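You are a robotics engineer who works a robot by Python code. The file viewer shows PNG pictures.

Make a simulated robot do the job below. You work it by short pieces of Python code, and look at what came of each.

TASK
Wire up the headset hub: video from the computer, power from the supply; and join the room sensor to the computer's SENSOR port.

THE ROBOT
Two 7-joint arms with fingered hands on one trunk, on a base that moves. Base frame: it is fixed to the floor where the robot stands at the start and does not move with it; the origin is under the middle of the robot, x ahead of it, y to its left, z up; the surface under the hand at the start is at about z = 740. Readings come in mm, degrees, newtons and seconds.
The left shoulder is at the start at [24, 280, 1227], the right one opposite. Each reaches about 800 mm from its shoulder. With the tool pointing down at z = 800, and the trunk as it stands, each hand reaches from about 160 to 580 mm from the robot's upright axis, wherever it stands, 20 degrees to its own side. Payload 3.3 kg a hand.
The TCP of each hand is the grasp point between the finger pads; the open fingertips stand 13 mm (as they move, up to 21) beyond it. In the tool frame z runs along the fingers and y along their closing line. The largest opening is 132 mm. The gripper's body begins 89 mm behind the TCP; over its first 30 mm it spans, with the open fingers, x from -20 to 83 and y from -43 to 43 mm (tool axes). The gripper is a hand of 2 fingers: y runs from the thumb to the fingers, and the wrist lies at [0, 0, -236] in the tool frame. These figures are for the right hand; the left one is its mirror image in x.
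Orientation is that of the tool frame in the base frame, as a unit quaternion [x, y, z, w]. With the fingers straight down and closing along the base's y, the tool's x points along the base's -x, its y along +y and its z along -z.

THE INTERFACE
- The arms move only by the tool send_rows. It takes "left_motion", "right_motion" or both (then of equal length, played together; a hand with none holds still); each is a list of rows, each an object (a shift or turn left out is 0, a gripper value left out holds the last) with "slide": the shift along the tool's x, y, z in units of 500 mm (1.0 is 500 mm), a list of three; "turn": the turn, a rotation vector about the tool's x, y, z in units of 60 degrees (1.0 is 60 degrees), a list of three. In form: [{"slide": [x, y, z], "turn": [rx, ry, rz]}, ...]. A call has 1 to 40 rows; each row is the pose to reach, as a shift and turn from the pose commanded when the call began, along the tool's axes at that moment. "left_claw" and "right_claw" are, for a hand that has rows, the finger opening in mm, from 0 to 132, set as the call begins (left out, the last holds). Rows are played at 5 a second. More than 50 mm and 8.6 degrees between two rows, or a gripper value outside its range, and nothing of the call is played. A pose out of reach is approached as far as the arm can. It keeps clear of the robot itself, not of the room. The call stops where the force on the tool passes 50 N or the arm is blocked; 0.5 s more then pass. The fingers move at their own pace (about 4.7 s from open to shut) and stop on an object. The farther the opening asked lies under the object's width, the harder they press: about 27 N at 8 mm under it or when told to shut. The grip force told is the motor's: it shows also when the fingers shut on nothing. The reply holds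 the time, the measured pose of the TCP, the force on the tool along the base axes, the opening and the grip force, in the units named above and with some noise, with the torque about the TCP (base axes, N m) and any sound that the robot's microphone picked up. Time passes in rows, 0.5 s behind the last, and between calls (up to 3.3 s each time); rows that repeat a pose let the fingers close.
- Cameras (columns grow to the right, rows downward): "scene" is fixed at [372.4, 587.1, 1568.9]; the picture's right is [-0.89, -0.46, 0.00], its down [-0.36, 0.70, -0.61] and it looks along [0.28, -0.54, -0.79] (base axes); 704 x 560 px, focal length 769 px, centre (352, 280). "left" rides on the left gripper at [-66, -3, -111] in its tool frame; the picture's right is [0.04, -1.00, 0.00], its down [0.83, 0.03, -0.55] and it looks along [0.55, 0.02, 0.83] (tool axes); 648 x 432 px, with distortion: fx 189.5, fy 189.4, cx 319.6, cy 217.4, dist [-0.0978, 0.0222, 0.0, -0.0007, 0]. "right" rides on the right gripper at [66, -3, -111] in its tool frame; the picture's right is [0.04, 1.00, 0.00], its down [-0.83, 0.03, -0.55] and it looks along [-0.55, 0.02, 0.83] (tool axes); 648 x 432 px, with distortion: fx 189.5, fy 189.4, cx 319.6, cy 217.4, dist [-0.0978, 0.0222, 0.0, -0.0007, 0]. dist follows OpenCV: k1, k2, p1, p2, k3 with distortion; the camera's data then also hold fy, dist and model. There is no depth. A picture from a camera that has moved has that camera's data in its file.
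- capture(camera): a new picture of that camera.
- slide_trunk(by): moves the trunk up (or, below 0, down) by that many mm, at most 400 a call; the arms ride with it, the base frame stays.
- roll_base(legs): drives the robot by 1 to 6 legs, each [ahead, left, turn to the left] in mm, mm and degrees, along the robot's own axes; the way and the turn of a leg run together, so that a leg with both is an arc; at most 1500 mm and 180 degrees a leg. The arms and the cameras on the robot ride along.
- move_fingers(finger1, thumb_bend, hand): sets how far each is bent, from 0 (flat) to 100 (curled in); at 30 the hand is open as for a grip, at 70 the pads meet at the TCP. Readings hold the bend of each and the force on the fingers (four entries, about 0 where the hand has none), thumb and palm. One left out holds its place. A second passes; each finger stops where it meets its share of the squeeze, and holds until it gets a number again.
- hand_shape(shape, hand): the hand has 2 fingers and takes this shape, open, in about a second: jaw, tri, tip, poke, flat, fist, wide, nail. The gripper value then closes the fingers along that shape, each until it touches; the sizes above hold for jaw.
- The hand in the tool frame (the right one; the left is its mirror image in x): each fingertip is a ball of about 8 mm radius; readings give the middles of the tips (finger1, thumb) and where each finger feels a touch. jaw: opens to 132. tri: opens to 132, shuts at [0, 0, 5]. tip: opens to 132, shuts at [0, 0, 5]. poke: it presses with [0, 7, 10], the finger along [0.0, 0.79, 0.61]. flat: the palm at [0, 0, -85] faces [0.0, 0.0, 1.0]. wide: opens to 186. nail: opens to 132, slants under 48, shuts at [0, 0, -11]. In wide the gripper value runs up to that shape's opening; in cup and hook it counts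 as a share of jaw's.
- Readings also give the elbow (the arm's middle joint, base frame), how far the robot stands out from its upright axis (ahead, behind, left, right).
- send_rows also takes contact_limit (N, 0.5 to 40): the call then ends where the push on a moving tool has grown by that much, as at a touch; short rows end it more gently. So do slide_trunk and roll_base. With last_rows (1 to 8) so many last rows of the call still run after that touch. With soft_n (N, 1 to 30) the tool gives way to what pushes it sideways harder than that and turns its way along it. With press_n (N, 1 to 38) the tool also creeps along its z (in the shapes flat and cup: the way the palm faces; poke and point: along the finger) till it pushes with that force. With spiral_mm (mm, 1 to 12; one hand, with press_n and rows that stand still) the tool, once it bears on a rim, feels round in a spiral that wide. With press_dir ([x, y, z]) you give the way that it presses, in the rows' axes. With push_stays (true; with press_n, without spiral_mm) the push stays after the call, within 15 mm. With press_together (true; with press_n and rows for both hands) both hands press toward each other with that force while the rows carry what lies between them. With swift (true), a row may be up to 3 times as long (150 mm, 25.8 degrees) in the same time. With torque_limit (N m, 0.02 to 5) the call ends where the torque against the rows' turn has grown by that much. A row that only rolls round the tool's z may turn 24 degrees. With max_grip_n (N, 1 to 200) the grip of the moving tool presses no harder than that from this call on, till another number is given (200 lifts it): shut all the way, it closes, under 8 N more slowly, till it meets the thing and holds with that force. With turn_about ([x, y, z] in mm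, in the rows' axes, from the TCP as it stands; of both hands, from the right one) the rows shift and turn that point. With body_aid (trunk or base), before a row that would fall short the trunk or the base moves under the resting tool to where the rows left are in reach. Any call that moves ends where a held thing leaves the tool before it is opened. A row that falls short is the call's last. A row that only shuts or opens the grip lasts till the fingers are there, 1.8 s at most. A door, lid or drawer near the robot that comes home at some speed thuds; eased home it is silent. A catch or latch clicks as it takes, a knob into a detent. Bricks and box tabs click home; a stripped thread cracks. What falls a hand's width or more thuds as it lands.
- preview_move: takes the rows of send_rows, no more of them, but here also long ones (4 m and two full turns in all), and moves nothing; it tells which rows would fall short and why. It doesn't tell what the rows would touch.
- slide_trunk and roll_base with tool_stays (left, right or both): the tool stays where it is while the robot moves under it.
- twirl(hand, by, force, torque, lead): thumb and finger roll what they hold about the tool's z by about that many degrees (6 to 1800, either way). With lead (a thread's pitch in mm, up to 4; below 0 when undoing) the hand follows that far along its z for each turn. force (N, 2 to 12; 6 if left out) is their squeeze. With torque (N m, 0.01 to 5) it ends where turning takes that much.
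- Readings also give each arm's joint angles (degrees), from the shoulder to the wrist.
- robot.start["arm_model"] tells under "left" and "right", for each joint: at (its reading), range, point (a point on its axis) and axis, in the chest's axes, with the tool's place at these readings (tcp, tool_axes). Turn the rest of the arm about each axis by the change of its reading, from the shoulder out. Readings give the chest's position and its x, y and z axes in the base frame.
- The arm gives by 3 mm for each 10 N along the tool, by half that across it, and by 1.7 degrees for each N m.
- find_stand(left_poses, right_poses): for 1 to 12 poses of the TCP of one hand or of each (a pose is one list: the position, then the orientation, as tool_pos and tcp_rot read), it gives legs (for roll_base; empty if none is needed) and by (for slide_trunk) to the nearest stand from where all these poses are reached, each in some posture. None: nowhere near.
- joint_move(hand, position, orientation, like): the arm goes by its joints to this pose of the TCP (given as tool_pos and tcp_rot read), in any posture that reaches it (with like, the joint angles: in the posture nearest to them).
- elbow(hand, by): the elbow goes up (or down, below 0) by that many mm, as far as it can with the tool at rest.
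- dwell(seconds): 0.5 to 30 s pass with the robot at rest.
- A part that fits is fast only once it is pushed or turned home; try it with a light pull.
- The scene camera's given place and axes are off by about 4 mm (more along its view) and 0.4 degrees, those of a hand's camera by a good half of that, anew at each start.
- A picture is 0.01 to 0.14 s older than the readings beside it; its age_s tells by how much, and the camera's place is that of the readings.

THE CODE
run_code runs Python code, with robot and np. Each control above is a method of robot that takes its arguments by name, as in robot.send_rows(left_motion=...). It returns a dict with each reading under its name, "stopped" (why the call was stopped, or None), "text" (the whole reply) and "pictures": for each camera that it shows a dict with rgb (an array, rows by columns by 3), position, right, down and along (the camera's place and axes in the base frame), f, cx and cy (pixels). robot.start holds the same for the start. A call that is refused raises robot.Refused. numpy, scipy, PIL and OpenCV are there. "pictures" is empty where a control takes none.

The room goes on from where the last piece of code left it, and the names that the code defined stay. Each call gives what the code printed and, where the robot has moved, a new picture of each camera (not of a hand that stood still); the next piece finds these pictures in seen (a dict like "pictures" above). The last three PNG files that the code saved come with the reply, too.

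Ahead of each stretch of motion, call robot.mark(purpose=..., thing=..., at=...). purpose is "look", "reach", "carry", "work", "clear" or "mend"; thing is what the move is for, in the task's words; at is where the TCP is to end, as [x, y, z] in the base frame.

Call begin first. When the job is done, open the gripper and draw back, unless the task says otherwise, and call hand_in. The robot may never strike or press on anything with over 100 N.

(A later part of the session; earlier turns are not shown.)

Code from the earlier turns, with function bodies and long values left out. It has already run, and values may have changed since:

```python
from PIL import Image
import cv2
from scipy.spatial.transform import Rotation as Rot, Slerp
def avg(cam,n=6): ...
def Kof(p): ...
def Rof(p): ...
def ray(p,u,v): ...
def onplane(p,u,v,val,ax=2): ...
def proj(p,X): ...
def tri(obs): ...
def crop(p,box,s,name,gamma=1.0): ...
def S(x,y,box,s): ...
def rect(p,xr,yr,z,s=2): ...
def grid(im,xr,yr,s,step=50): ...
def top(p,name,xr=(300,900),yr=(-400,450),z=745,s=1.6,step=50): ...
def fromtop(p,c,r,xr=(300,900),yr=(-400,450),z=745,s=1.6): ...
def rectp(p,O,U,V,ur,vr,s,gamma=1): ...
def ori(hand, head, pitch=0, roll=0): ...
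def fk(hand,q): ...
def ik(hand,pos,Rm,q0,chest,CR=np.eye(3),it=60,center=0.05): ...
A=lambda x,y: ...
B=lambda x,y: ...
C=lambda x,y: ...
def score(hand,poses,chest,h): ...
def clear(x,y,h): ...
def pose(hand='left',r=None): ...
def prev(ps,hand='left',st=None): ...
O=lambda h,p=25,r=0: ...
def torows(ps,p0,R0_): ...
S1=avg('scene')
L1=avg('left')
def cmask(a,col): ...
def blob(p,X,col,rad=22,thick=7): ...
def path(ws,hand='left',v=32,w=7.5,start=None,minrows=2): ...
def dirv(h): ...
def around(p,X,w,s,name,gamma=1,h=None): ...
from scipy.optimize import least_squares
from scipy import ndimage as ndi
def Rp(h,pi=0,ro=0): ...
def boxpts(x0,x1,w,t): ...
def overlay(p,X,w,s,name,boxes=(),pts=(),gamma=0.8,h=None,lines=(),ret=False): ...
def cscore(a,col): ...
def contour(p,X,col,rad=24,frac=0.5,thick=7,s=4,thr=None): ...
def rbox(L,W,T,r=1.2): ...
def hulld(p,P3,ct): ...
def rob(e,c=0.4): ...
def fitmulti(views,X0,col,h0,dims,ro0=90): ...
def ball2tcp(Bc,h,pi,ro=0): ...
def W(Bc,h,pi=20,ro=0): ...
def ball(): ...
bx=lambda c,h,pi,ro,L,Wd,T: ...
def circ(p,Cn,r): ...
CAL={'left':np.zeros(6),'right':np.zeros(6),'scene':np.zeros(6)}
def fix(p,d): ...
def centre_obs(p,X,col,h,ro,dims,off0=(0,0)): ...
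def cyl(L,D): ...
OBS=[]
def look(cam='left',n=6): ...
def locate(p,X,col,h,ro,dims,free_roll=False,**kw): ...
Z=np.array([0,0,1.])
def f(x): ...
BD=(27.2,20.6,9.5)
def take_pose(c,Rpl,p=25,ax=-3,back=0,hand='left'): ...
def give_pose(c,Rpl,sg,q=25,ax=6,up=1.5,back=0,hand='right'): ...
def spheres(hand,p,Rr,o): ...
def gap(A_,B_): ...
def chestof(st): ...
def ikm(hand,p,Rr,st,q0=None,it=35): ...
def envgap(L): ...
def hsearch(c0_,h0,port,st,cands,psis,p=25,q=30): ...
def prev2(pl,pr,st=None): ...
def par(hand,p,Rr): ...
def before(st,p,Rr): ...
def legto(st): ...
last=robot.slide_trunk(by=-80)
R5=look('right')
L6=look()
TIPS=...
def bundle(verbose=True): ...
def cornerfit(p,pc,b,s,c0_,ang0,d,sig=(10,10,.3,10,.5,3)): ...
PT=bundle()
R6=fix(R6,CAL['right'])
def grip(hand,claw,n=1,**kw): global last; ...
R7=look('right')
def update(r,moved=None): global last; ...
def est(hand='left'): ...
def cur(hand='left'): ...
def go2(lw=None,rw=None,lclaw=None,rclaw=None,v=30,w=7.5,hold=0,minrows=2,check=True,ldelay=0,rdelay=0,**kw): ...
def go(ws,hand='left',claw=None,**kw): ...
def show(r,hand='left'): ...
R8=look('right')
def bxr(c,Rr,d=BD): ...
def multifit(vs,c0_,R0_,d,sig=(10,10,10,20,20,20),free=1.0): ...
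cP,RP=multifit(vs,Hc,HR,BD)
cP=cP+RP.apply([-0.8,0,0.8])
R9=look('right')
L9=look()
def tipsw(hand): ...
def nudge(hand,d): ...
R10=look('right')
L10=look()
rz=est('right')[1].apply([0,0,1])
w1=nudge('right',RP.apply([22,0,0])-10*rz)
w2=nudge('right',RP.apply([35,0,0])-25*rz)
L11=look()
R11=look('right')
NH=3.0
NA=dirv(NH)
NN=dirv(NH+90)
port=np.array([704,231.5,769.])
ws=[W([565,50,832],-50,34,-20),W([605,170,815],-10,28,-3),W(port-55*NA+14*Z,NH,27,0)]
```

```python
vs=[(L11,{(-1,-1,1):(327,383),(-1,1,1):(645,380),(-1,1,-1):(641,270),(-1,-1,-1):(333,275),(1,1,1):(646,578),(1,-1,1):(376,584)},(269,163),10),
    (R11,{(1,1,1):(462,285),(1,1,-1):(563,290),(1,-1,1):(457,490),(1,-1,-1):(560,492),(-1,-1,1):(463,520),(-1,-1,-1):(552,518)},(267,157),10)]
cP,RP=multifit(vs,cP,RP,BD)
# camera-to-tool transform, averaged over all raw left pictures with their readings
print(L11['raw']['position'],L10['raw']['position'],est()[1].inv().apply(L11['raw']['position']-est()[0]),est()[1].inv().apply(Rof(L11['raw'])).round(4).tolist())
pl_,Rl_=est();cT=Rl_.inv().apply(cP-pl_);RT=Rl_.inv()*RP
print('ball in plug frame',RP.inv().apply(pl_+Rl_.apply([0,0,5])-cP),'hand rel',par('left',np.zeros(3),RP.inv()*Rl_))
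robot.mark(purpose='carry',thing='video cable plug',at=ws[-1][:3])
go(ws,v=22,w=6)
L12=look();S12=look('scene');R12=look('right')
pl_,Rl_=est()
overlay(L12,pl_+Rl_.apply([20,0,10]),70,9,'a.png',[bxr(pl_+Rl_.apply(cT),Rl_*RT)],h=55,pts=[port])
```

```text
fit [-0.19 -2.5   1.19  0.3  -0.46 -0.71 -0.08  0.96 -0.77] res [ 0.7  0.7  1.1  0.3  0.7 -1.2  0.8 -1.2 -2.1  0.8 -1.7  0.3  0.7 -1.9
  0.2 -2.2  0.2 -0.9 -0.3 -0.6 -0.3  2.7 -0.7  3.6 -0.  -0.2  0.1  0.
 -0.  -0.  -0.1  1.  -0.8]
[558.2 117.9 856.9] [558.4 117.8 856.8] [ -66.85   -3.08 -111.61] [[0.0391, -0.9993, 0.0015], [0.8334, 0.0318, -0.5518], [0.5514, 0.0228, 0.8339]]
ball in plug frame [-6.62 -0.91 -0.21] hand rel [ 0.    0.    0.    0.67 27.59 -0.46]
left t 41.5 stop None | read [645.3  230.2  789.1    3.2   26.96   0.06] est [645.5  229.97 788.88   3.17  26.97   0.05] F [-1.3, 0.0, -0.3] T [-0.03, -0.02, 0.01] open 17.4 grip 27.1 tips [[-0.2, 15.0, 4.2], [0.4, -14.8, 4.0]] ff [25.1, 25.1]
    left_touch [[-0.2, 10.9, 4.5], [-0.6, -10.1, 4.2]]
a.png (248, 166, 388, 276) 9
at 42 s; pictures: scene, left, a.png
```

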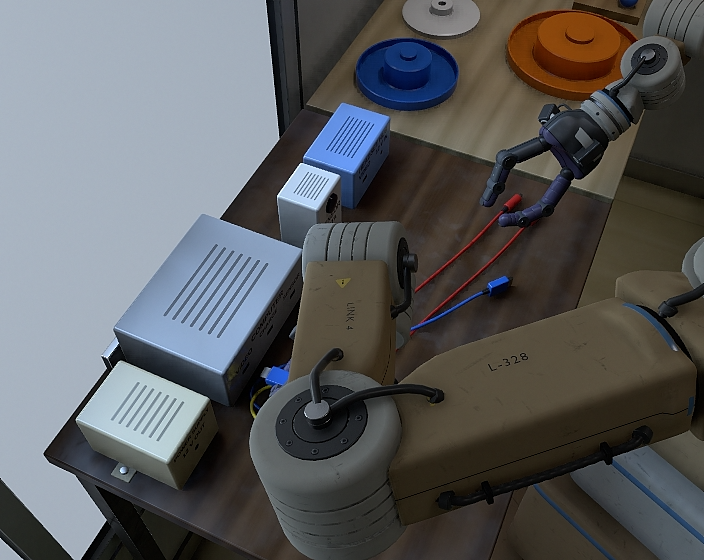

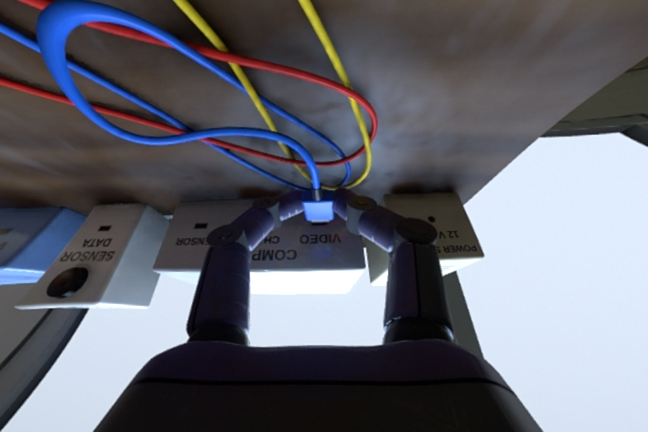

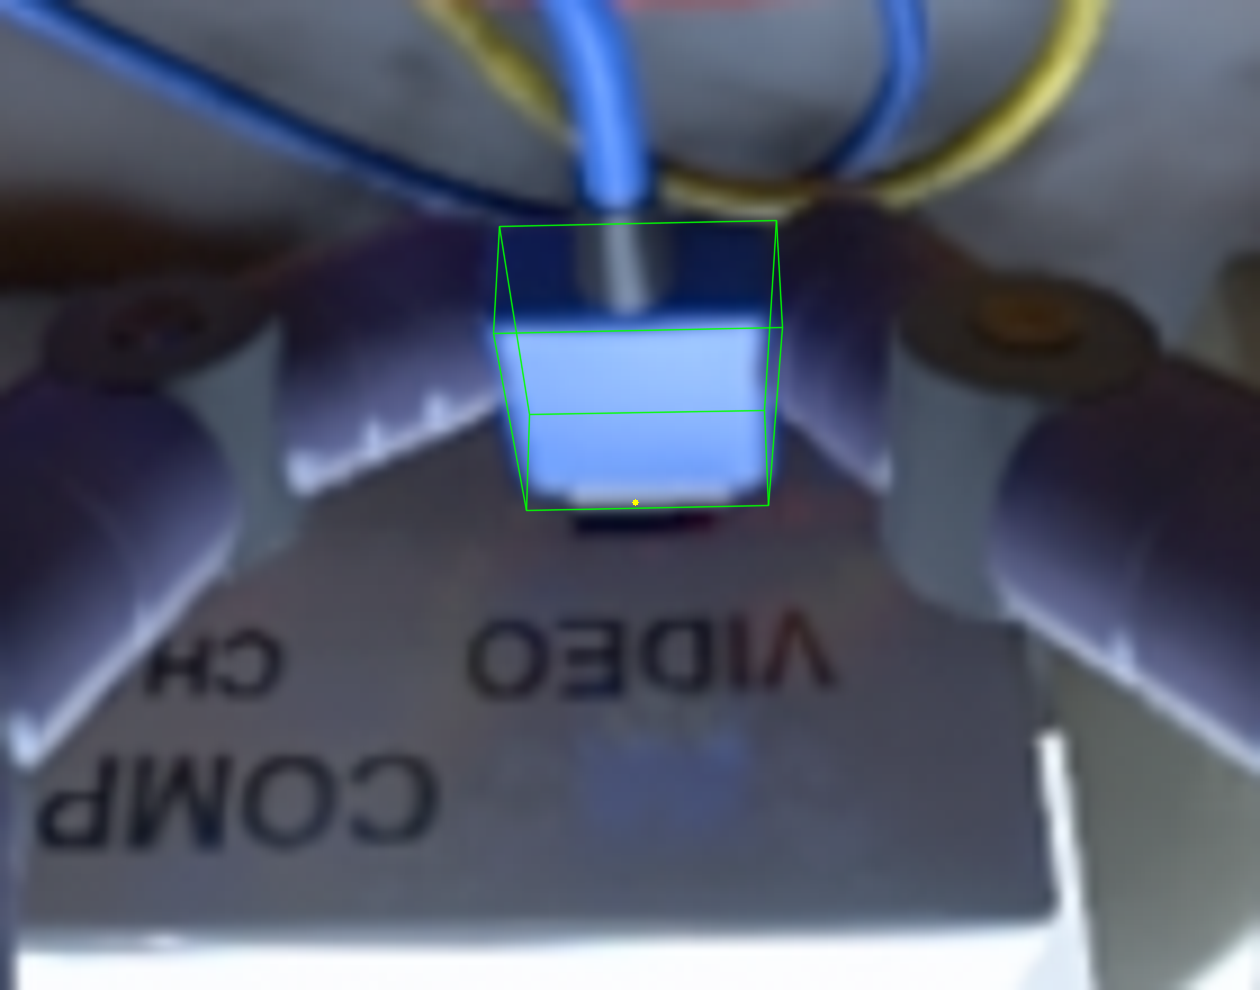

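```python
PP={'pc_video':port.copy(),'ps':np.array([699,341,770.])};PP.update({k:PT[k] for k in ('pc_charge','pc_sensor','se_data','hub_video','hub_12')})
def portobs(p,X,s=6,wide=True):
    im=rectp(p,X,-NN,Z,(-16,16),(-11,11),s);g=im.astype(float).mean(2)
    gs=ndi.uniform_filter(g,(4*s,(12 if wide else 4)*s));c_=gs[6*s:-6*s,10*s:-10*s];i,j=np.unravel_index(c_.argmin(),c_.shape);i+=6*s;j+=10*s
    hw=(11 if wide else 7)*s;sub=g[max(0,i-6*s):i+6*s,max(0,j-hw):j+hw];bg=np.median(np.r_[sub[0],sub[-1],sub[:,0],sub[:,-1]]);fg=gs[i,j]
    lab,n_=ndi.label(g<(bg+fg)/2);m=lab==lab[i,j];yy,xx=np.nonzero(m)
    u=xx.mean()/s-16;v=11-yy.mean()/s;Xo=X-u*NN+v*Z
    vis=np.clip(im*(140/bg),0,255).astype(np.uint8);vis[m^ndi.binary_erosion(m)]=(0,255,0)
    return Xo,(xx.std()*12**.5/s,yy.std()*12**.5/s),vis
cand=[('scene',S1,list(PP)),('left',L12,['ps','pc_sensor','se_data']),('left',L11,['hub_video','hub_12']),('left',L6,['se_data']),('right',R7,['hub_video','se_data']),('right',R8,['se_data','pc_sensor','pc_charge']),('right',R12,['se_data','pc_sensor']),('right',R5,['se_data','pc_sensor']),('left',L1,['se_data']),('right',R6,['hub_video','se_data'])]
tiles=[];NEW=[]
for cam,p,ks in cand:
    p=fix(p,CAL[cam])
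    for k in ks:
        Xo,sz,vis=portobs(p,PP[k],wide=k not in('ps','hub_12'));print(len(tiles),cam,k,Xo,np.round(sz,1));cv2.putText(vis,str(len(tiles)),(2,14),0,.5,(255,255,0));tiles.append(vis);NEW.append((cam,p,k,proj(p,Xo)[0],0.25))
while len(tiles)%6:tiles.append(tiles[0]*0)
Image.fromarray(np.vstack([np.hstack(tiles[i:i+6]) for i in range(0,len(tiles),6)])).save('a.png')
overlay(S12,port-25*NA,32,16,'b.png',[bxr(pl_+Rl_.apply(cT),Rl_*RT)],h=26,pts=[port],gamma=0.6)
```

```text
0 scene pc_video [703.95 232.49 770.62] [15.7  6.2]
1 scene ps [698.88 343.34 769.82] [6.7 5.8]
2 scene pc_charge [707.61 171.05 768.87] [14.9  6.3]
3 scene pc_sensor [711.14 109.89 767.54] [14.1  6.3]
4 scene se_data [714.96  -3.54 771.84] [14.7  5.9]
5 scene hub_video [ 720.34 -114.65  772.04] [14.6  6.2]
6 scene hub_12 [ 723.81 -175.52  770.59] [5.7 6.6]
7 left ps [698.78 345.19 769.63] [5.8 5.9]
8 left pc_sensor [711.16 109.52 769.63] [13.5  5.7]
9 left se_data [715.06  -5.47 770.77] [13.4  5.8]
10 left hub_video [ 720.52 -118.1   770.95] [14.8  5.4]
11 left hub_12 [ 724.08 -180.6   770.2 ] [7.2 5.9]
12 left se_data [715.12  -6.5  768.33] [13.5  5.9]
13 right hub_video [ 720.3  -114.04  777.  ] [15.4  6. ]
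14 right se_data [714.92  -2.75 775.7 ] [13.8  6.1]
15 right se_data [714.89  -2.11 772.26] [14.1  6.2]
16 right pc_sensor [710.77 116.91 771.78] [13.4  6.1]
17 right pc_charge [707.28 177.33 772.39] [13.2  6. ]
18 right se_data [714.92  -2.67 773.25] [13.7  6.1]
19 right pc_sensor [710.85 115.39 772.95] [12.9  6.2]
20 right se_data [714.96  -3.4  768.51] [13.6  6.7]
21 right pc_sensor [710.92 114.04 765.51] [13.7  6.8]
22 left se_data [714.82  -0.78 765.99] [13.4  6.2]
23 right hub_video [ 720.3  -113.99  775.8 ] [15.2  5.9]
24 right se_data [714.94  -3.18 774.88] [13.5  6. ]
b.png (232, 349, 296, 401) 16
at 42 s; pictures: a.png, b.png
```

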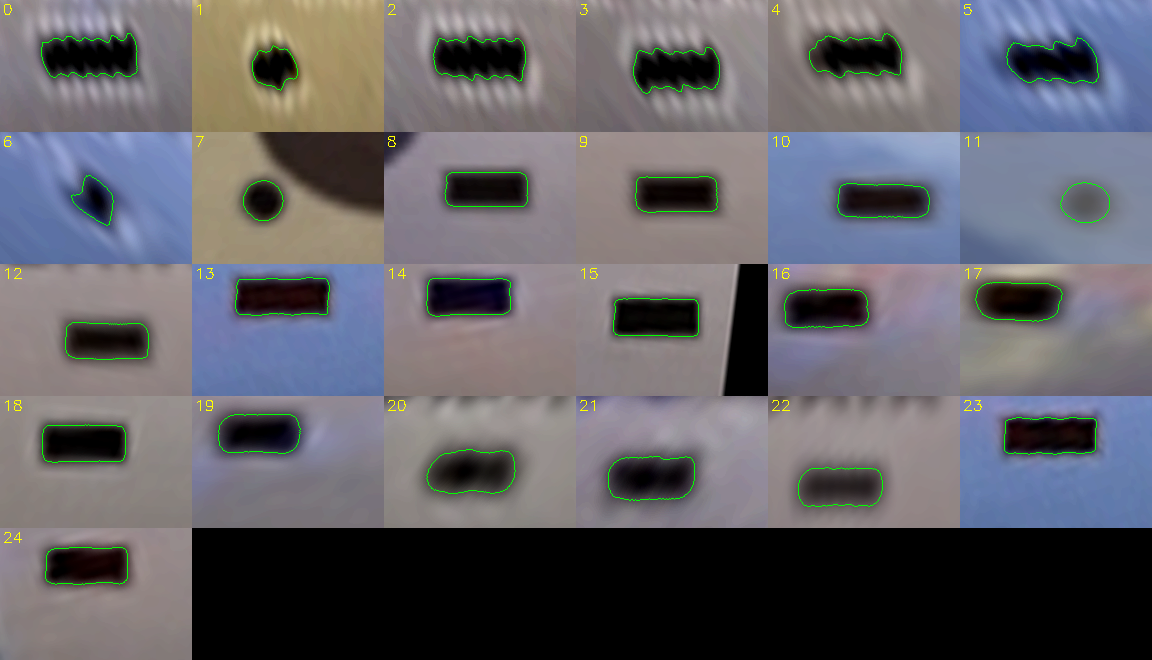

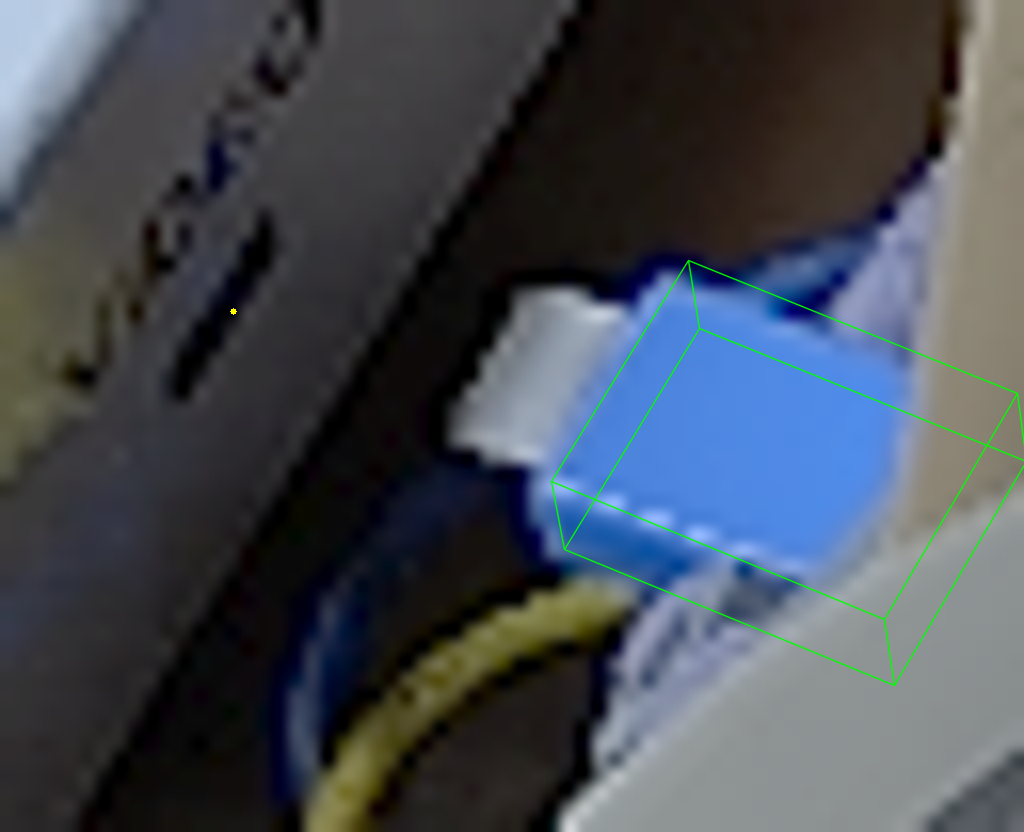

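```python
OBS=[o for o in OBS if not(o[0]=='scene' and o[2] in PP) and not (o[0]=='scene' and o[2] in('B1','B2'))]+NEW
# tip's top edge middle, in scene and left; video port's upper edge in L12
OBS+=[('scene',S12,'tip12',np.array(S(484,360,(232,349),16)),0.35),('left',L12,'tip12',np.array(S(649,506,(248,166),9)),0.3)]
uvt=np.array(S(644,532,(248,166),9));duv=proj(L12,port)[0]-proj(L12,port+2.95*Z)[0]
OBS.append(('left',L12,'pc_video',uvt+duv,0.3))
def bundle(verbose=True):
    names=sorted({o[2] for o in OBS});X0=[tri([(fix(o[1],CAL[o[0]]),*o[3]) for o in OBS if o[2]==k])[0] for k in names]
    vid=lambda p:id(p.get('raw',p));V={}
    for o in OBS:V.setdefault(vid(o[1]),(o[0],o[1]))
    for t in TIPS:V.setdefault(vid(t[1]),(t[0],t[1]))
    nv=len(V);ports=[k for k in names if k in PP]
    def f(x):
        D=dict(zip(CAL,x[:18].reshape(3,6)));dv=x[18:18+6*nv].reshape(-1,6);X=dict(zip(names,x[18+6*nv:].reshape(-1,3)))
        Q={i:fix(p,D[c]+(d if c!='scene' else 0)) for (i,(c,p)),d in zip(V.items(),dv)}
        e=[(proj(Q[vid(p)],X[k])[0]-uv)/max(sg,.3) for c,p,k,uv,sg in OBS]
        e+=[(proj(fix(p,D[c]),T)[0]-uv)/1.0 for c,p,T,uv in TIPS]
        e+=[D[c]/(np.array([4,4,5,.4,.4,.4])*(1 if c=='scene' else .6)) for c in D]
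        e+=[[(X[k][2]-750.3)/0.5 for k in ('B1','B2')],(dv/[.7,.7,.7,.15,.15,.15]).ravel()]
        zs=np.array([X[k][2] for k in ports]);e+=[(zs-zs.mean())/.3]
        return np.concatenate(e)
    r=least_squares(f,np.r_[np.ravel(list(CAL.values())),np.zeros(6*nv),np.ravel(X0)])
    for c,d in zip(CAL,r.x[:18].reshape(3,6)):CAL[c]=d
    X=dict(zip(names,r.x[18+6*nv:].reshape(-1,3)))
    global DV;DV=dict(zip(V,r.x[18:18+6*nv].reshape(-1,6)))
    if verbose:
        print(CAL,r.cost,len(r.fun));print({k:v.round(1).tolist() for k,v in X.items()});print('view rms',np.sqrt(np.mean(np.square(list(DV.values())),0)))
        print('big:',[(i,o[0],o[2],r.fun[2*i:2*i+2].round(1).tolist()) for i,o in enumerate(OBS) if abs(r.fun[2*i:2*i+2]).max()>2])
    return X
PT=bundle();print(DV[id(L12['raw'])])
Q=np.array([PT[k] for k in PP]);k_=np.polyfit(Q[:,1],Q[:,0],1);print('heading',-np.degrees(np.arctan(k_[0])),Q[:,0]-np.polyval(k_,Q[:,1]))
L12=fix(L12,CAL['left'])
print('tip top in plug frame',(Rl_*RT).inv().apply(PT['tip12']-pl_-Rl_.apply(cT)))
```

```text
{'left': array([ 1.76,  2.8 ,  3.66, -0.11,  0.15,  0.24]), 'right': array([ 1.53,  1.28,  1.83, -0.31, -0.28, -0.1 ]), 'scene': array([-0.26,  6.7 ,  6.53,  0.56,  0.08,  0.01])} 38.55069579331096 259
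{'B1': [484.4, -38.1, 750.5], 'B2': [452.5, -14.6, 751.0], 'R1': [520.2, -193.8, 746.9], 'R2': [482.1, -182.9, 746.8], 'Y1': [515.6, 144.0, 750.6], 'Y2': [494.0, 177.0, 750.5], 'hub_12': [721.4, -172.7, 772.7], 'hub_video': [718.5, -113.1, 772.9], 'pc_charge': [703.6, 171.8, 772.7], 'pc_sensor': [706.8, 112.1, 772.6], 'pc_video': [700.6, 231.8, 772.6], 'ps': [695.0, 341.8, 772.7], 'se_data': [712.8, -2.9, 772.6], 'tip12': [676.7, 231.8, 784.9]}
view rms [0.29 0.29 0.27 0.06 0.08 0.09]
big: [(1, 'left', 'B2', [-2.3, 0.3]), (14, 'right', 'B1', [-0.5, -2.4])]
[-0.19  0.36  0.01  0.06  0.07  0.  ]
heading 2.9509721949573335 [-0.03  0.05 -0.08  0.01  0.03  0.08 -0.06]
tip top in plug frame [22.38 -0.43  0.59]
at 42 s; pictures: none, as the robot has not moved
```

```python
NH=2.95;NA=dirv(NH);NN=dirv(NH+90)
PP={k:PT[k].copy() for k in PP}
def inhand(p,pc,b,s,d,ax0=-5,p0=28,tip=None):
    pl_,Rl_=est();Bc=pl_+Rl_.apply([0,0,4.6]);R00=Rl_*ori('left',0,p0,0).inv()
    def g(x):
        Rr=R00*Rot.from_rotvec(x[3:],degrees=True);return Bc-Rr.apply(x[:3]),Rr
    def f(x):
        c_,Rr=g(x)
        return np.concatenate([(proj(p,Rr.apply(np.array(k)*d/2)+c_)[0]-S(*v,b,s))/.4 for k,v in pc.items()]+[(x-[ax0,0,0,0,0,0])/[3,2,.7,5,10,5]])
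    r=least_squares(f,[ax0,0,0,0,0,0.]);c_,Rr=g(r.x);e=Rr.as_euler('ZYX',degrees=True)
    print('ball in plug',r.x[:3],'plug head/noseup/roll',e*[1,-1,1],'res',r.fun.round(1));return c_,Rr
cP,RP=inhand(L12,{(-1,-1,1):(495,321),(-1,1,1):(781,315),(-1,1,-1):(776,222),(-1,-1,-1):(499,226),(1,1,1):(768,487),(1,-1,1):(527,493)},(248,166),9,BD,-6.6,27.6)
TL=13.6+8.5
print('tip',cP+RP.apply([TL,0,0]),PT['tip12'],proj(L12,cP+RP.apply([TL,0,1.4])),S(649,506,(248,166),9))
def plugto(cP,RP,tip,TL,Rt=None):
    Rt=Rt or Rp(NH,0,0);pl_,Rl_=est();dR=Rt*RP.inv();t0=cP+RP.apply([TL,0,0])
    return par('left',np.array(tip)+dR.apply(pl_-t0),dR*Rl_)
w2=plugto(cP,RP,PP['pc_video']-3*NA,TL);print(w2,cur())
```

```text
ball in plug [-7.04 -0.81  1.2 ] plug head/noseup/roll [ 2.57 -2.19  0.51] res [-0.   1.8  0.1  1.8 -0.1 -2.4  0.1 -1.9 -0.2  0.9  0.2  0.5 -0.1 -0.4
  1.7  0.1  0.2 -0.1]
tip [676.59 232.21 782.47] [676.73 231.84 784.9 ] [[319.64 221.16]] (319.6111111111111, 221.72222222222223)
[666.3  229.26 777.84   3.55  29.15  -0.48] [645.5  229.97 788.88   3.17  26.97   0.05]
at 42 s; pictures: none, as the robot has not moved
```

```python
RP=Rp(2.7,-1.0,0.4);cP=np.array([676.7,232.0,783.2])-RP.apply([TL,0,0])
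w2=plugto(cP,RP,PP['pc_video']-4*NA,TL)
pl_,Rl_=est();cT=Rl_.inv().apply(cP-pl_);RT=Rl_.inv()*RP
robot.mark(purpose='carry',thing='video cable plug',at=w2[:3].tolist())
go([w2],v=9)
L13=look();S13=look('scene')
def held(): pl_,Rl_=est();return pl_+Rl_.apply(cT),Rl_*RT
def prect(X,w,h_): return np.array([X+sx*w/2*NN+sz*h_/2*Z for sx,sz in ((1,1),(1,-1),(-1,-1),(-1,1),(1,1))])
def tipbox(c_,Rr,d=BD,t=(8.5,14,4.5)): return Rr.apply(boxpts(d[0]/2,d[0]/2+t[0],t[1],t[2]))+c_
overlay(L13,PP['pc_video']-10*NA,32,16,'a.png',[bxr(*held())],h=26,lines=[prect(PP['pc_video'],15.3,5.9)])
overlay(L13,PP['pc_video']-10*NA,32,16,'c.png',h=26)
overlay(S13,PP['pc_video']-10*NA,32,16,'b.png',[bxr(*held()),tipbox(*held())],h=26,lines=[prect(PP['pc_video'],15.3,5.9)],gamma=.6)
```

```text
left t 43.1 stop None | read [665.3  226.6  777.9    3.2   28.12  -0.45] est [665.31 228.11 777.83   3.31  28.04  -0.4 ] F [0.2, 0.2, -0.4] T [-0.03, 0.0, -0.04] open 17.4 grip 26.5 tips [[-0.2, 15.0, 4.2], [0.4, -14.8, 4.0]] ff [25.1, 25.2]
    left_touch [[0.5, 10.7, 3.6], [0.2, -9.8, 4.0]]
a.png (285, 188, 349, 240) 16
c.png (285, 188, 349, 240) 16
b.png (220, 345, 284, 397) 16
at 43 s; pictures: scene, left, a.png, c.png, b.png
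```

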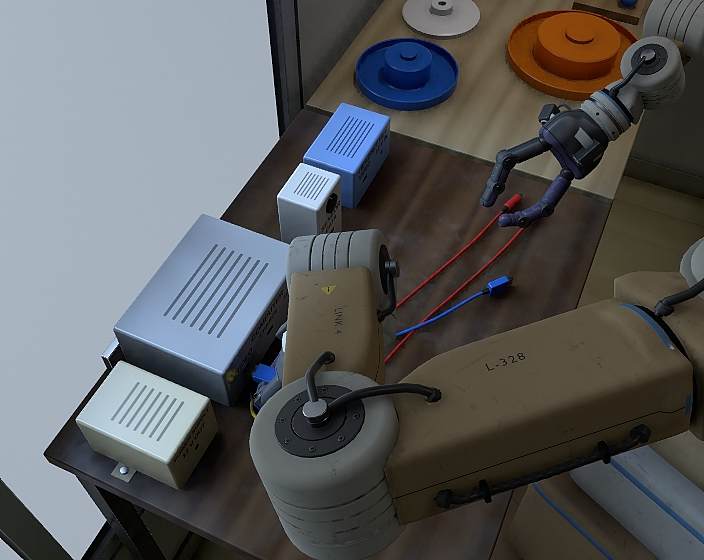

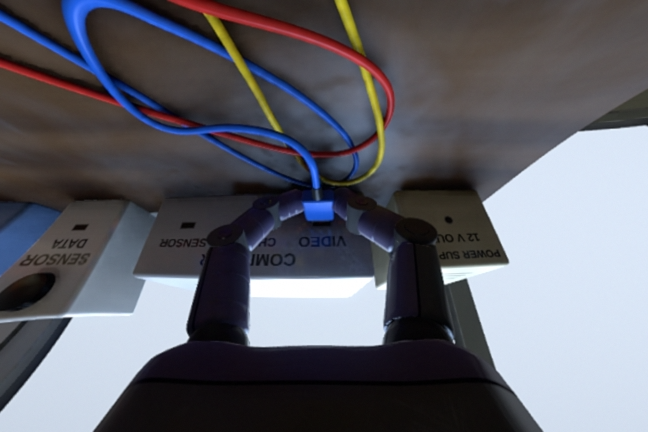

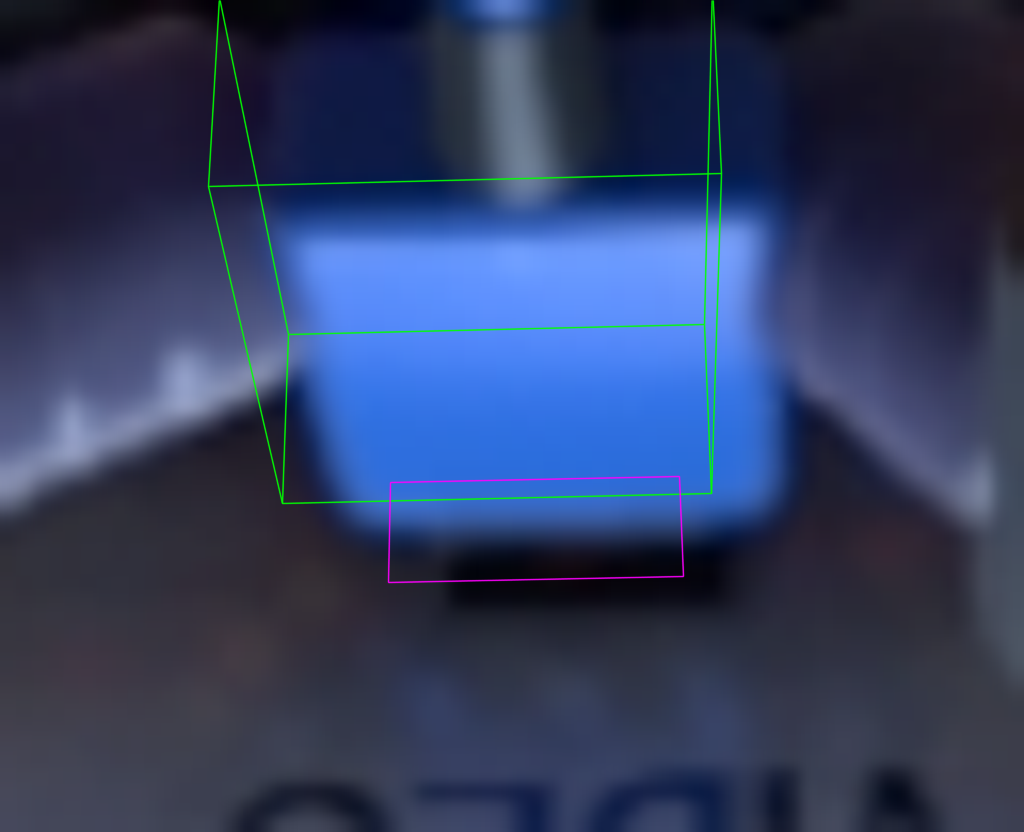

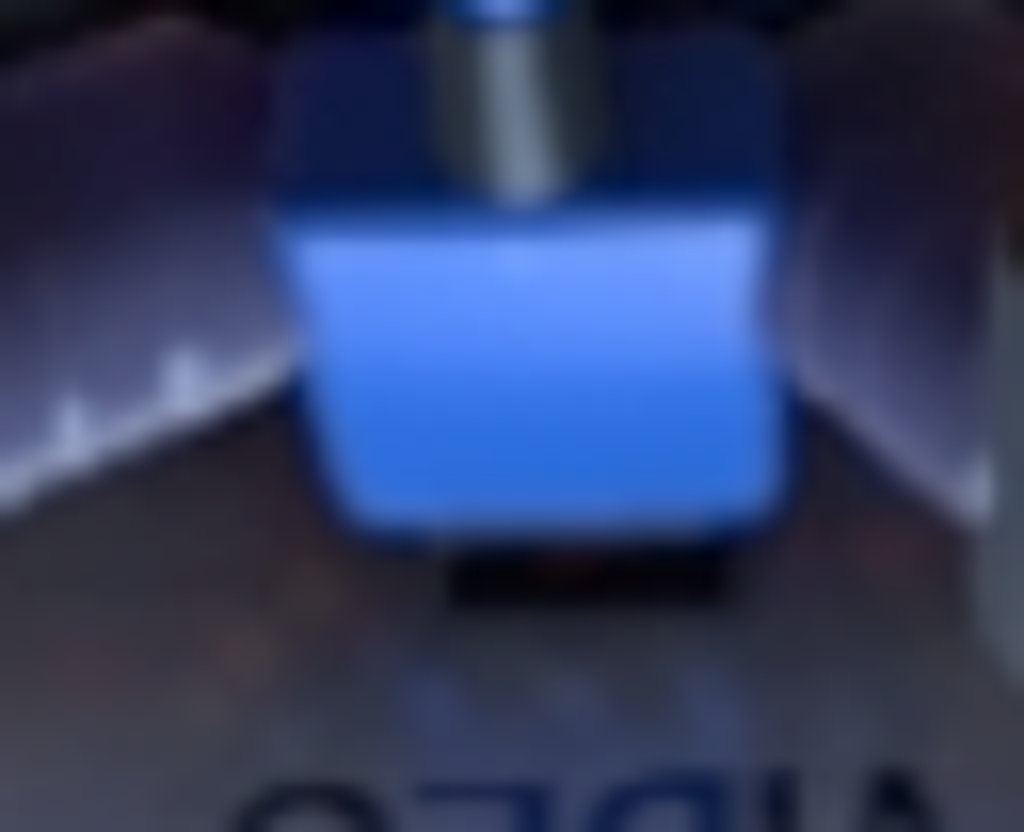

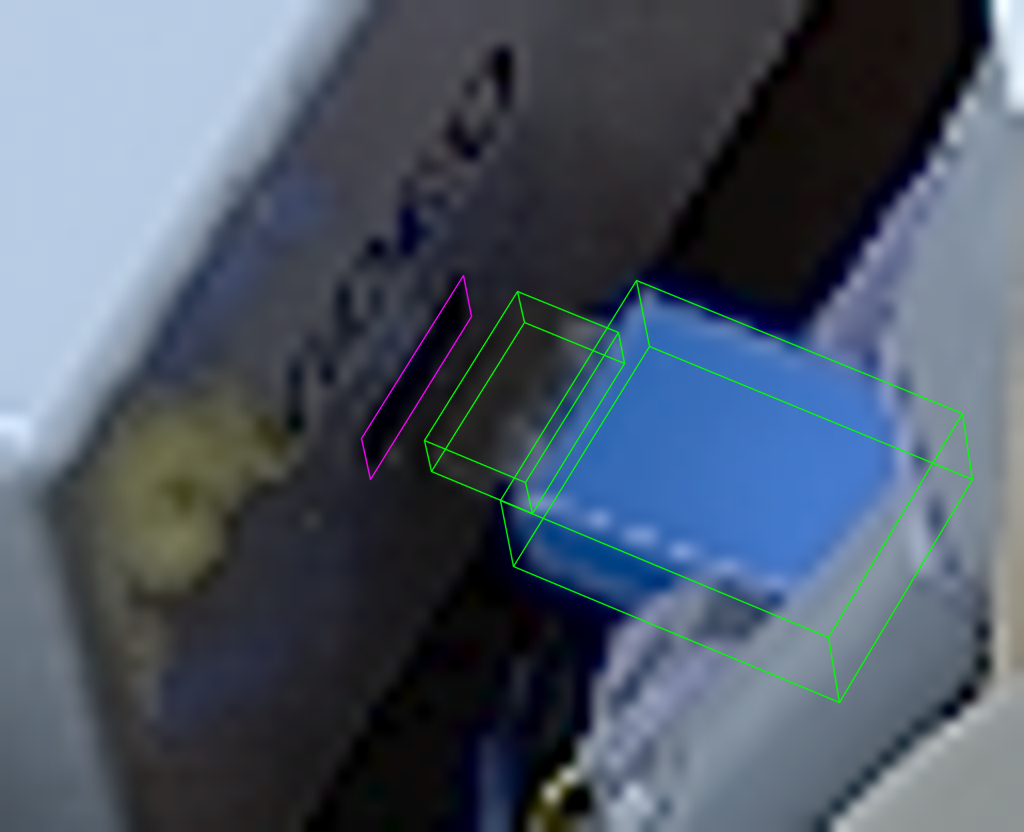

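```python
CT={'left':(np.array([-66.2,-2.8,-111.3]),np.array([[0.0402,-0.9992,0],[0.8328,0.0335,-0.5526],[0.5522,0.0222,0.8334]]))}
CT['right']=(CT['left'][0]*[-1,1,1],np.array([[0.0402,0.9992,0],[-0.8328,0.0335,-0.5526],[-0.5522,0.0222,0.8334]]))
def look(cam='left',n=6):
    p=avg(cam,n)
    if cam in CT:
        pe,Re=est(cam);p['given']=p['position'];p['position']=pe+Re.apply(CT[cam][0]);p['right'],p['down'],p['along']=Re.apply(CT[cam][1])
    return fix(p,CAL[cam])
pre=cur();w=nudge('left',15*NA)
robot.mark(purpose='work',thing='video cable plug',at=w[:3].tolist())
go([w],v=2,contact_limit=8)
print('went',(cur()[:3]-pre[:3])@NA)
L14=look();S14=look('scene')
overlay(L14,PP['pc_video']-10*NA,32,16,'a.png',[bxr(*held())],h=26,lines=[prect(PP['pc_video'],15.3,5.9)])
overlay(S14,PP['pc_video']-10*NA,32,16,'b.png',[bxr(PP['pc_video']-13.6*NA,Rp(NH))],h=26,gamma=.6)
```

```text
left t 45.4 stop stopped in row 9 (left hand): the force on the tool changed by as much as was asked; the commanded pose now lies on the row's line, as far along as the tool got | read [673.6  229.1  777.8    3.2   28.12  -0.45] est [673.52 229.09 777.8    3.2   28.11  -0.45] F [-0.8, 1.0, -0.7] T [0.02, 0.0, 0.03] open 17.2 grip 27.6 tips [[-0.2, 15.0, 4.2], [0.0, -16.6, 4.5]] ff [25.0, 26.3]
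    left_touch [[-0.4, 10.5, 4.1], [-0.3, -9.7, 4.2]]
    stopped in row 9 (left hand) the force on the tool changed by as much as was asked; the commanded pose now lies on the row's line, as far along as the tool got
went 8.248202386025936
a.png (287, 183, 351, 235) 16
b.png (220, 345, 284, 397) 16
at 45 s; pictures: scene, left, a.png, b.png
```

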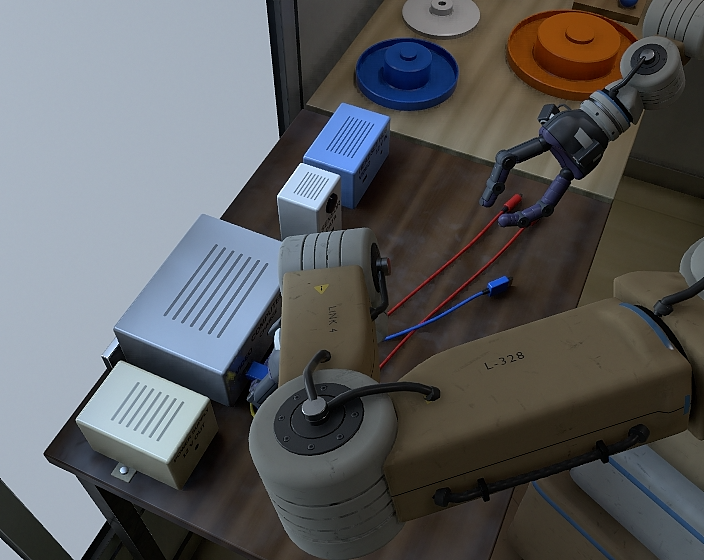

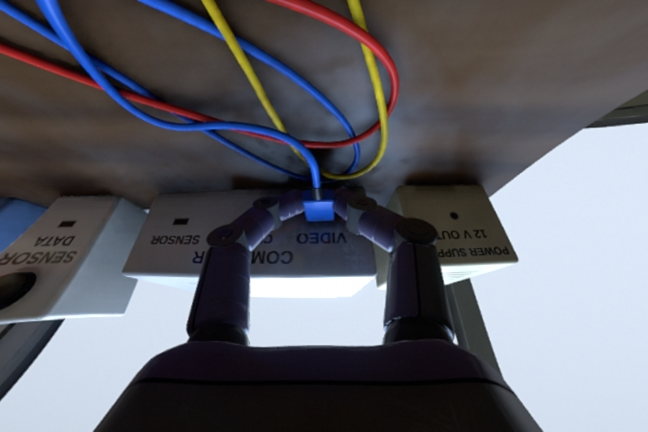

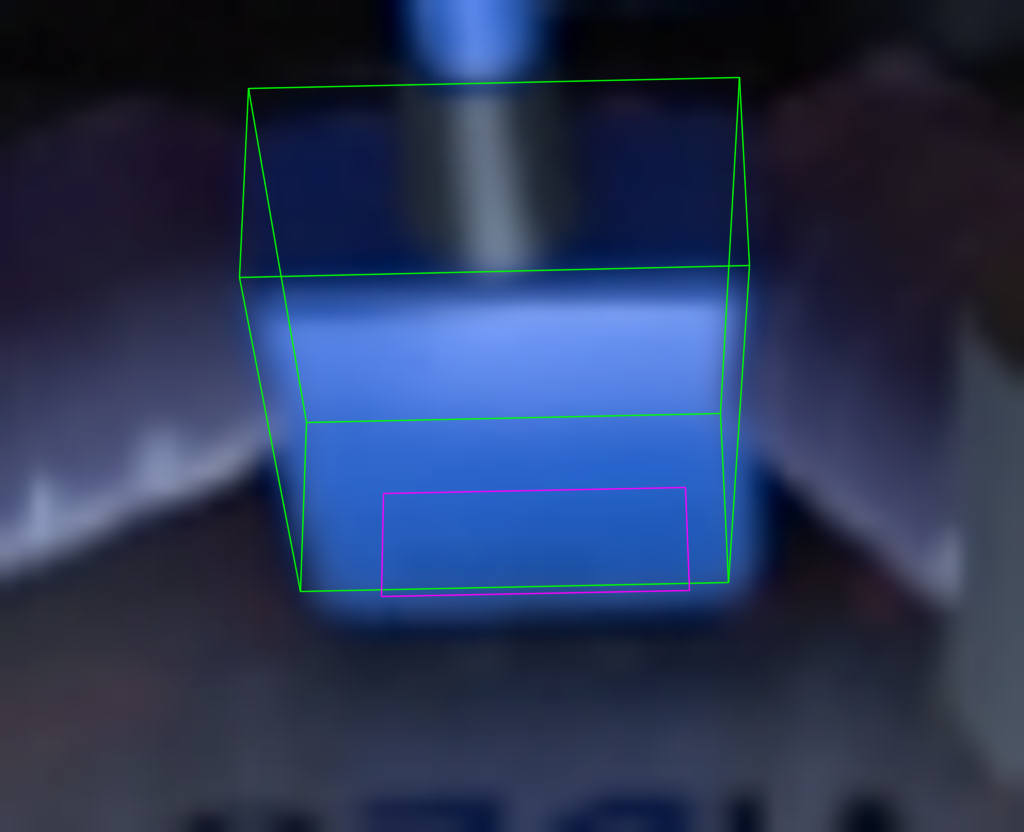

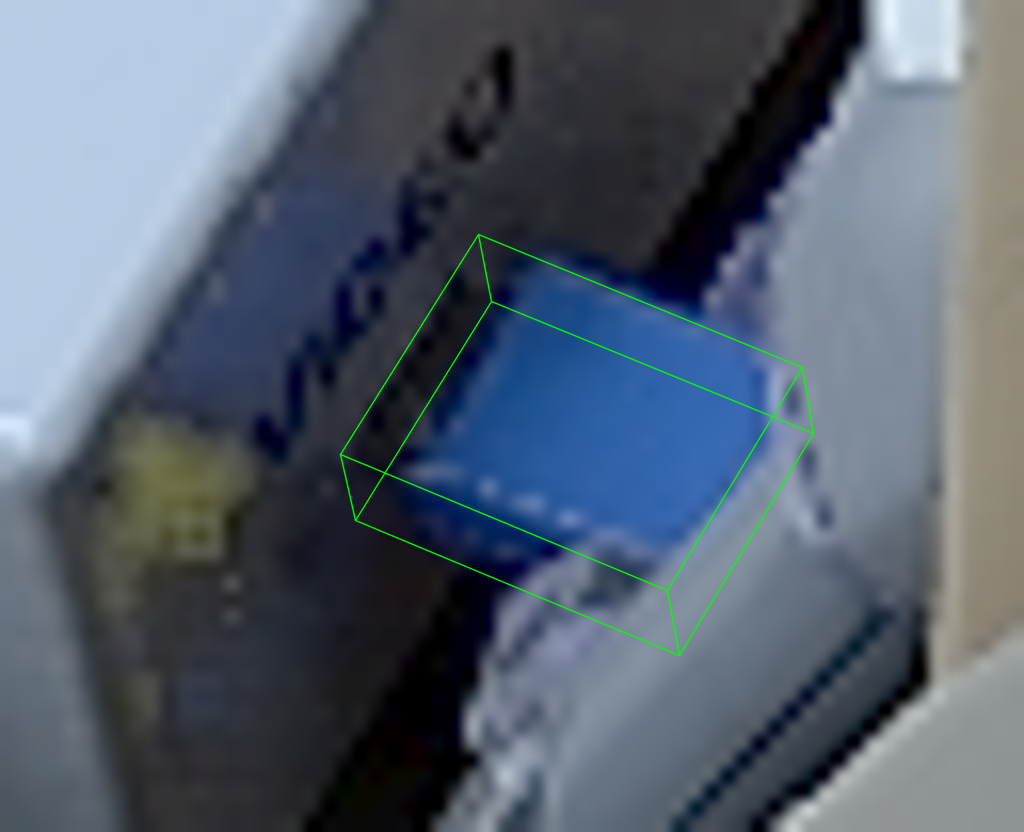

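```python
def press(N,n=6,**kw):
    d=est()[1].inv().apply(NA)
    r=robot.send_rows(left_motion=[{'slide':[0,0,0],'turn':[0,0,0]}]*n,press_n=N,press_dir=d.tolist(),**kw)
    update(r,{'left':None});show(r);print('went',(cur()[:3]-pre[:3])@np.array([NA,NN,Z]).T)
robot.mark(purpose='work',thing='video cable plug',at=(pre[:3]+13*NA).tolist())
press(20,5)
L14=look();S14=look('scene')
overlay(L14,PP['pc_video']-10*NA,32,16,'a.png',[bxr(*held())],h=26)
overlay(S14,PP['pc_video']-10*NA,32,16,'b.png',[bxr(PP['pc_video']-13.6*NA,Rp(NH))],h=26,gamma=.6)
```

```text
left t 46.7 stop None | read [680.2  229.8  776.9    3.14  27.65  -0.18] est [680.13 229.79 776.91   3.14  27.66  -0.19] F [-14.0, 0.9, 0.1] T [0.01, 0.05, -0.02] open 17.2 grip 26.6 tips [[-0.2, 15.0, 4.2], [0.0, -16.6, 4.5]] ff [26.1, 28.4]
    left_mean force [-10.05, 0.74, -0.06]
    left_touch [[-0.2, 9.8, 4.5], [-0.1, -10.5, 4.5]]
    heard snap
went [14.89  0.92 -0.92]
a.png (286, 180, 350, 232) 16
b.png (220, 345, 284, 397) 16
at 47 s; pictures: scene, left, a.png, b.png
```

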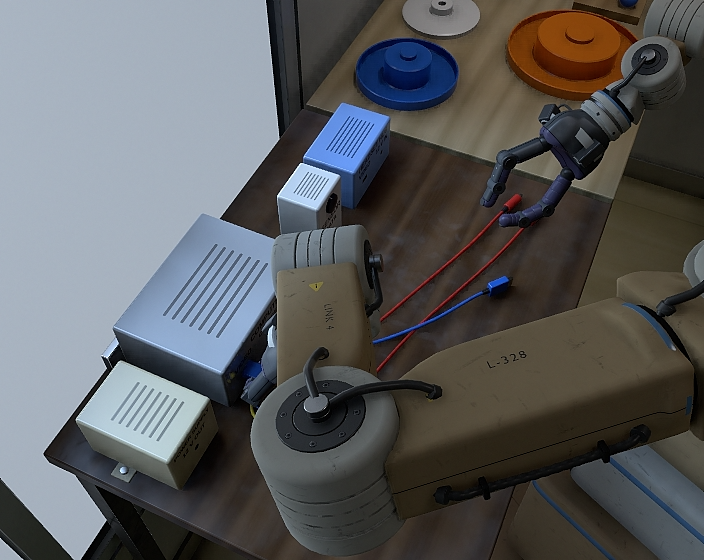

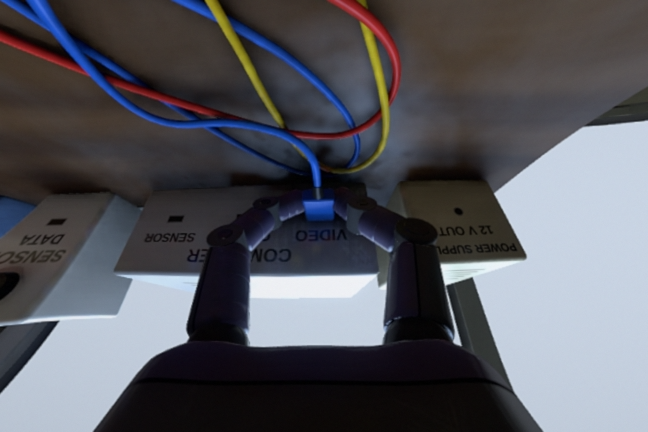

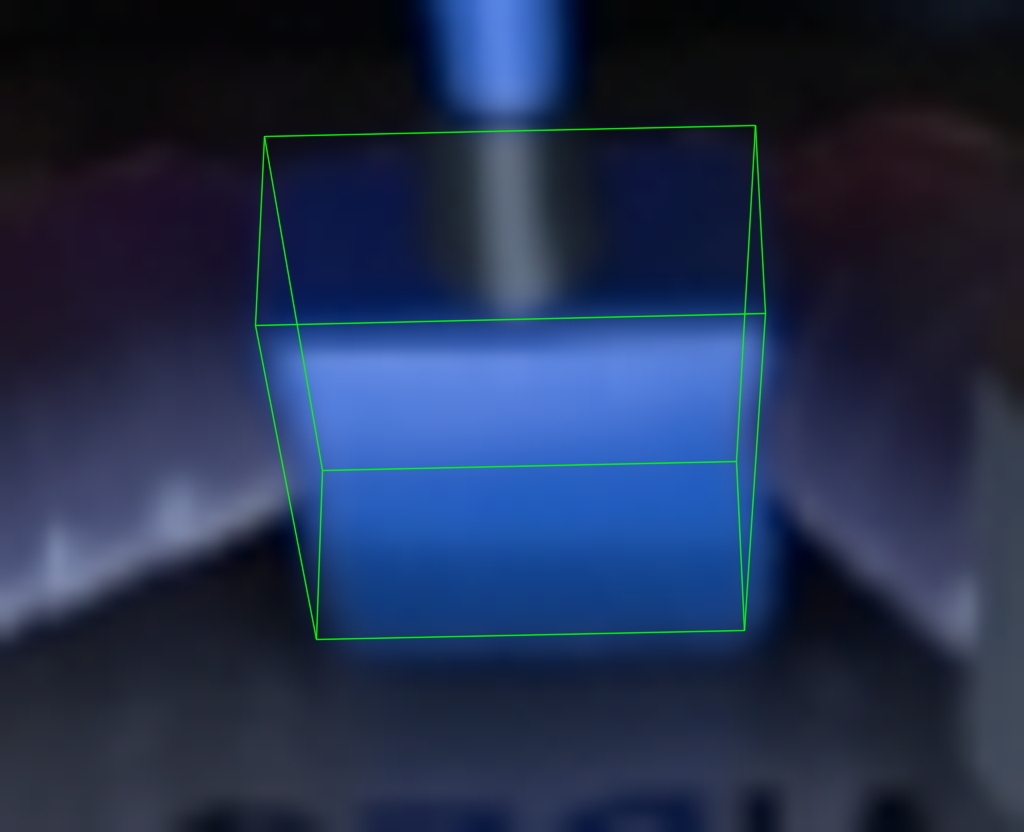

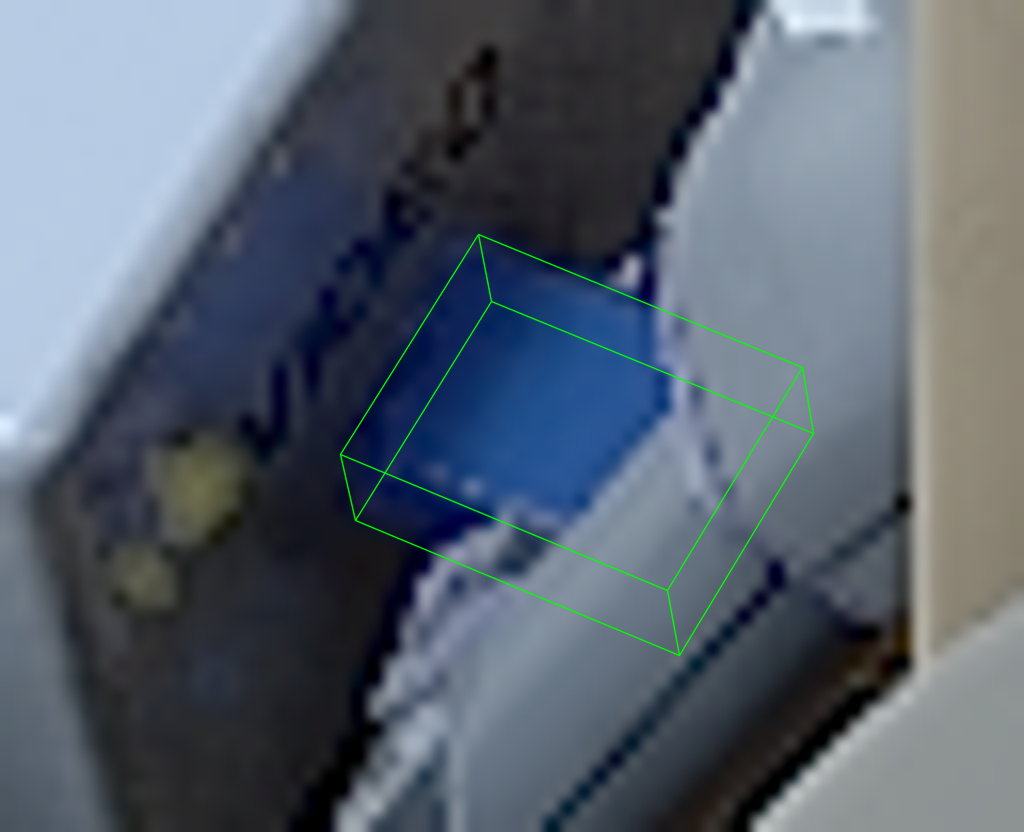

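```python
def pull(N=3,n=5):
    d=est()[1].inv().apply(-NA)
    r=robot.send_rows(left_motion=[{'slide':[0,0,0],'turn':[0,0,0]}]*n,press_n=N,press_dir=d.tolist())
    update(r,{'left':None});show(r);print('went',(cur()[:3]-pre[:3])@np.array([NA,NN,Z]).T)
robot.mark(purpose='work',thing='video cable plug',at=cur()[:3].tolist())
pull()
L15=look();S15=look('scene')
overlay(S15,PP['pc_video']-10*NA,32,16,'b.png',[bxr(PP['pc_video']-13.6*NA,Rp(NH))],h=26,gamma=.6)
```

```text
left t 48.0 stop None | read [677.2  229.5  778.6    3.42  28.47  -0.51] est [677.23 229.5  778.58   3.41  28.47  -0.51] F [5.9, 1.1, -1.6] T [0.0, -0.03, 0.05] open 17.1 grip 27.2 tips [[-0.2, 15.0, 4.2], [0.0, -16.6, 4.5]] ff [24.7, 25.1]
    left_mean force [1.59, 1.85, -0.6]
    left_touch [[0.0, 9.9, 4.4], [0.5, -11.4, 4.0]]
went [11.98  0.78  0.76]
b.png (220, 345, 284, 397) 16
at 48 s; pictures: scene, b.png
```

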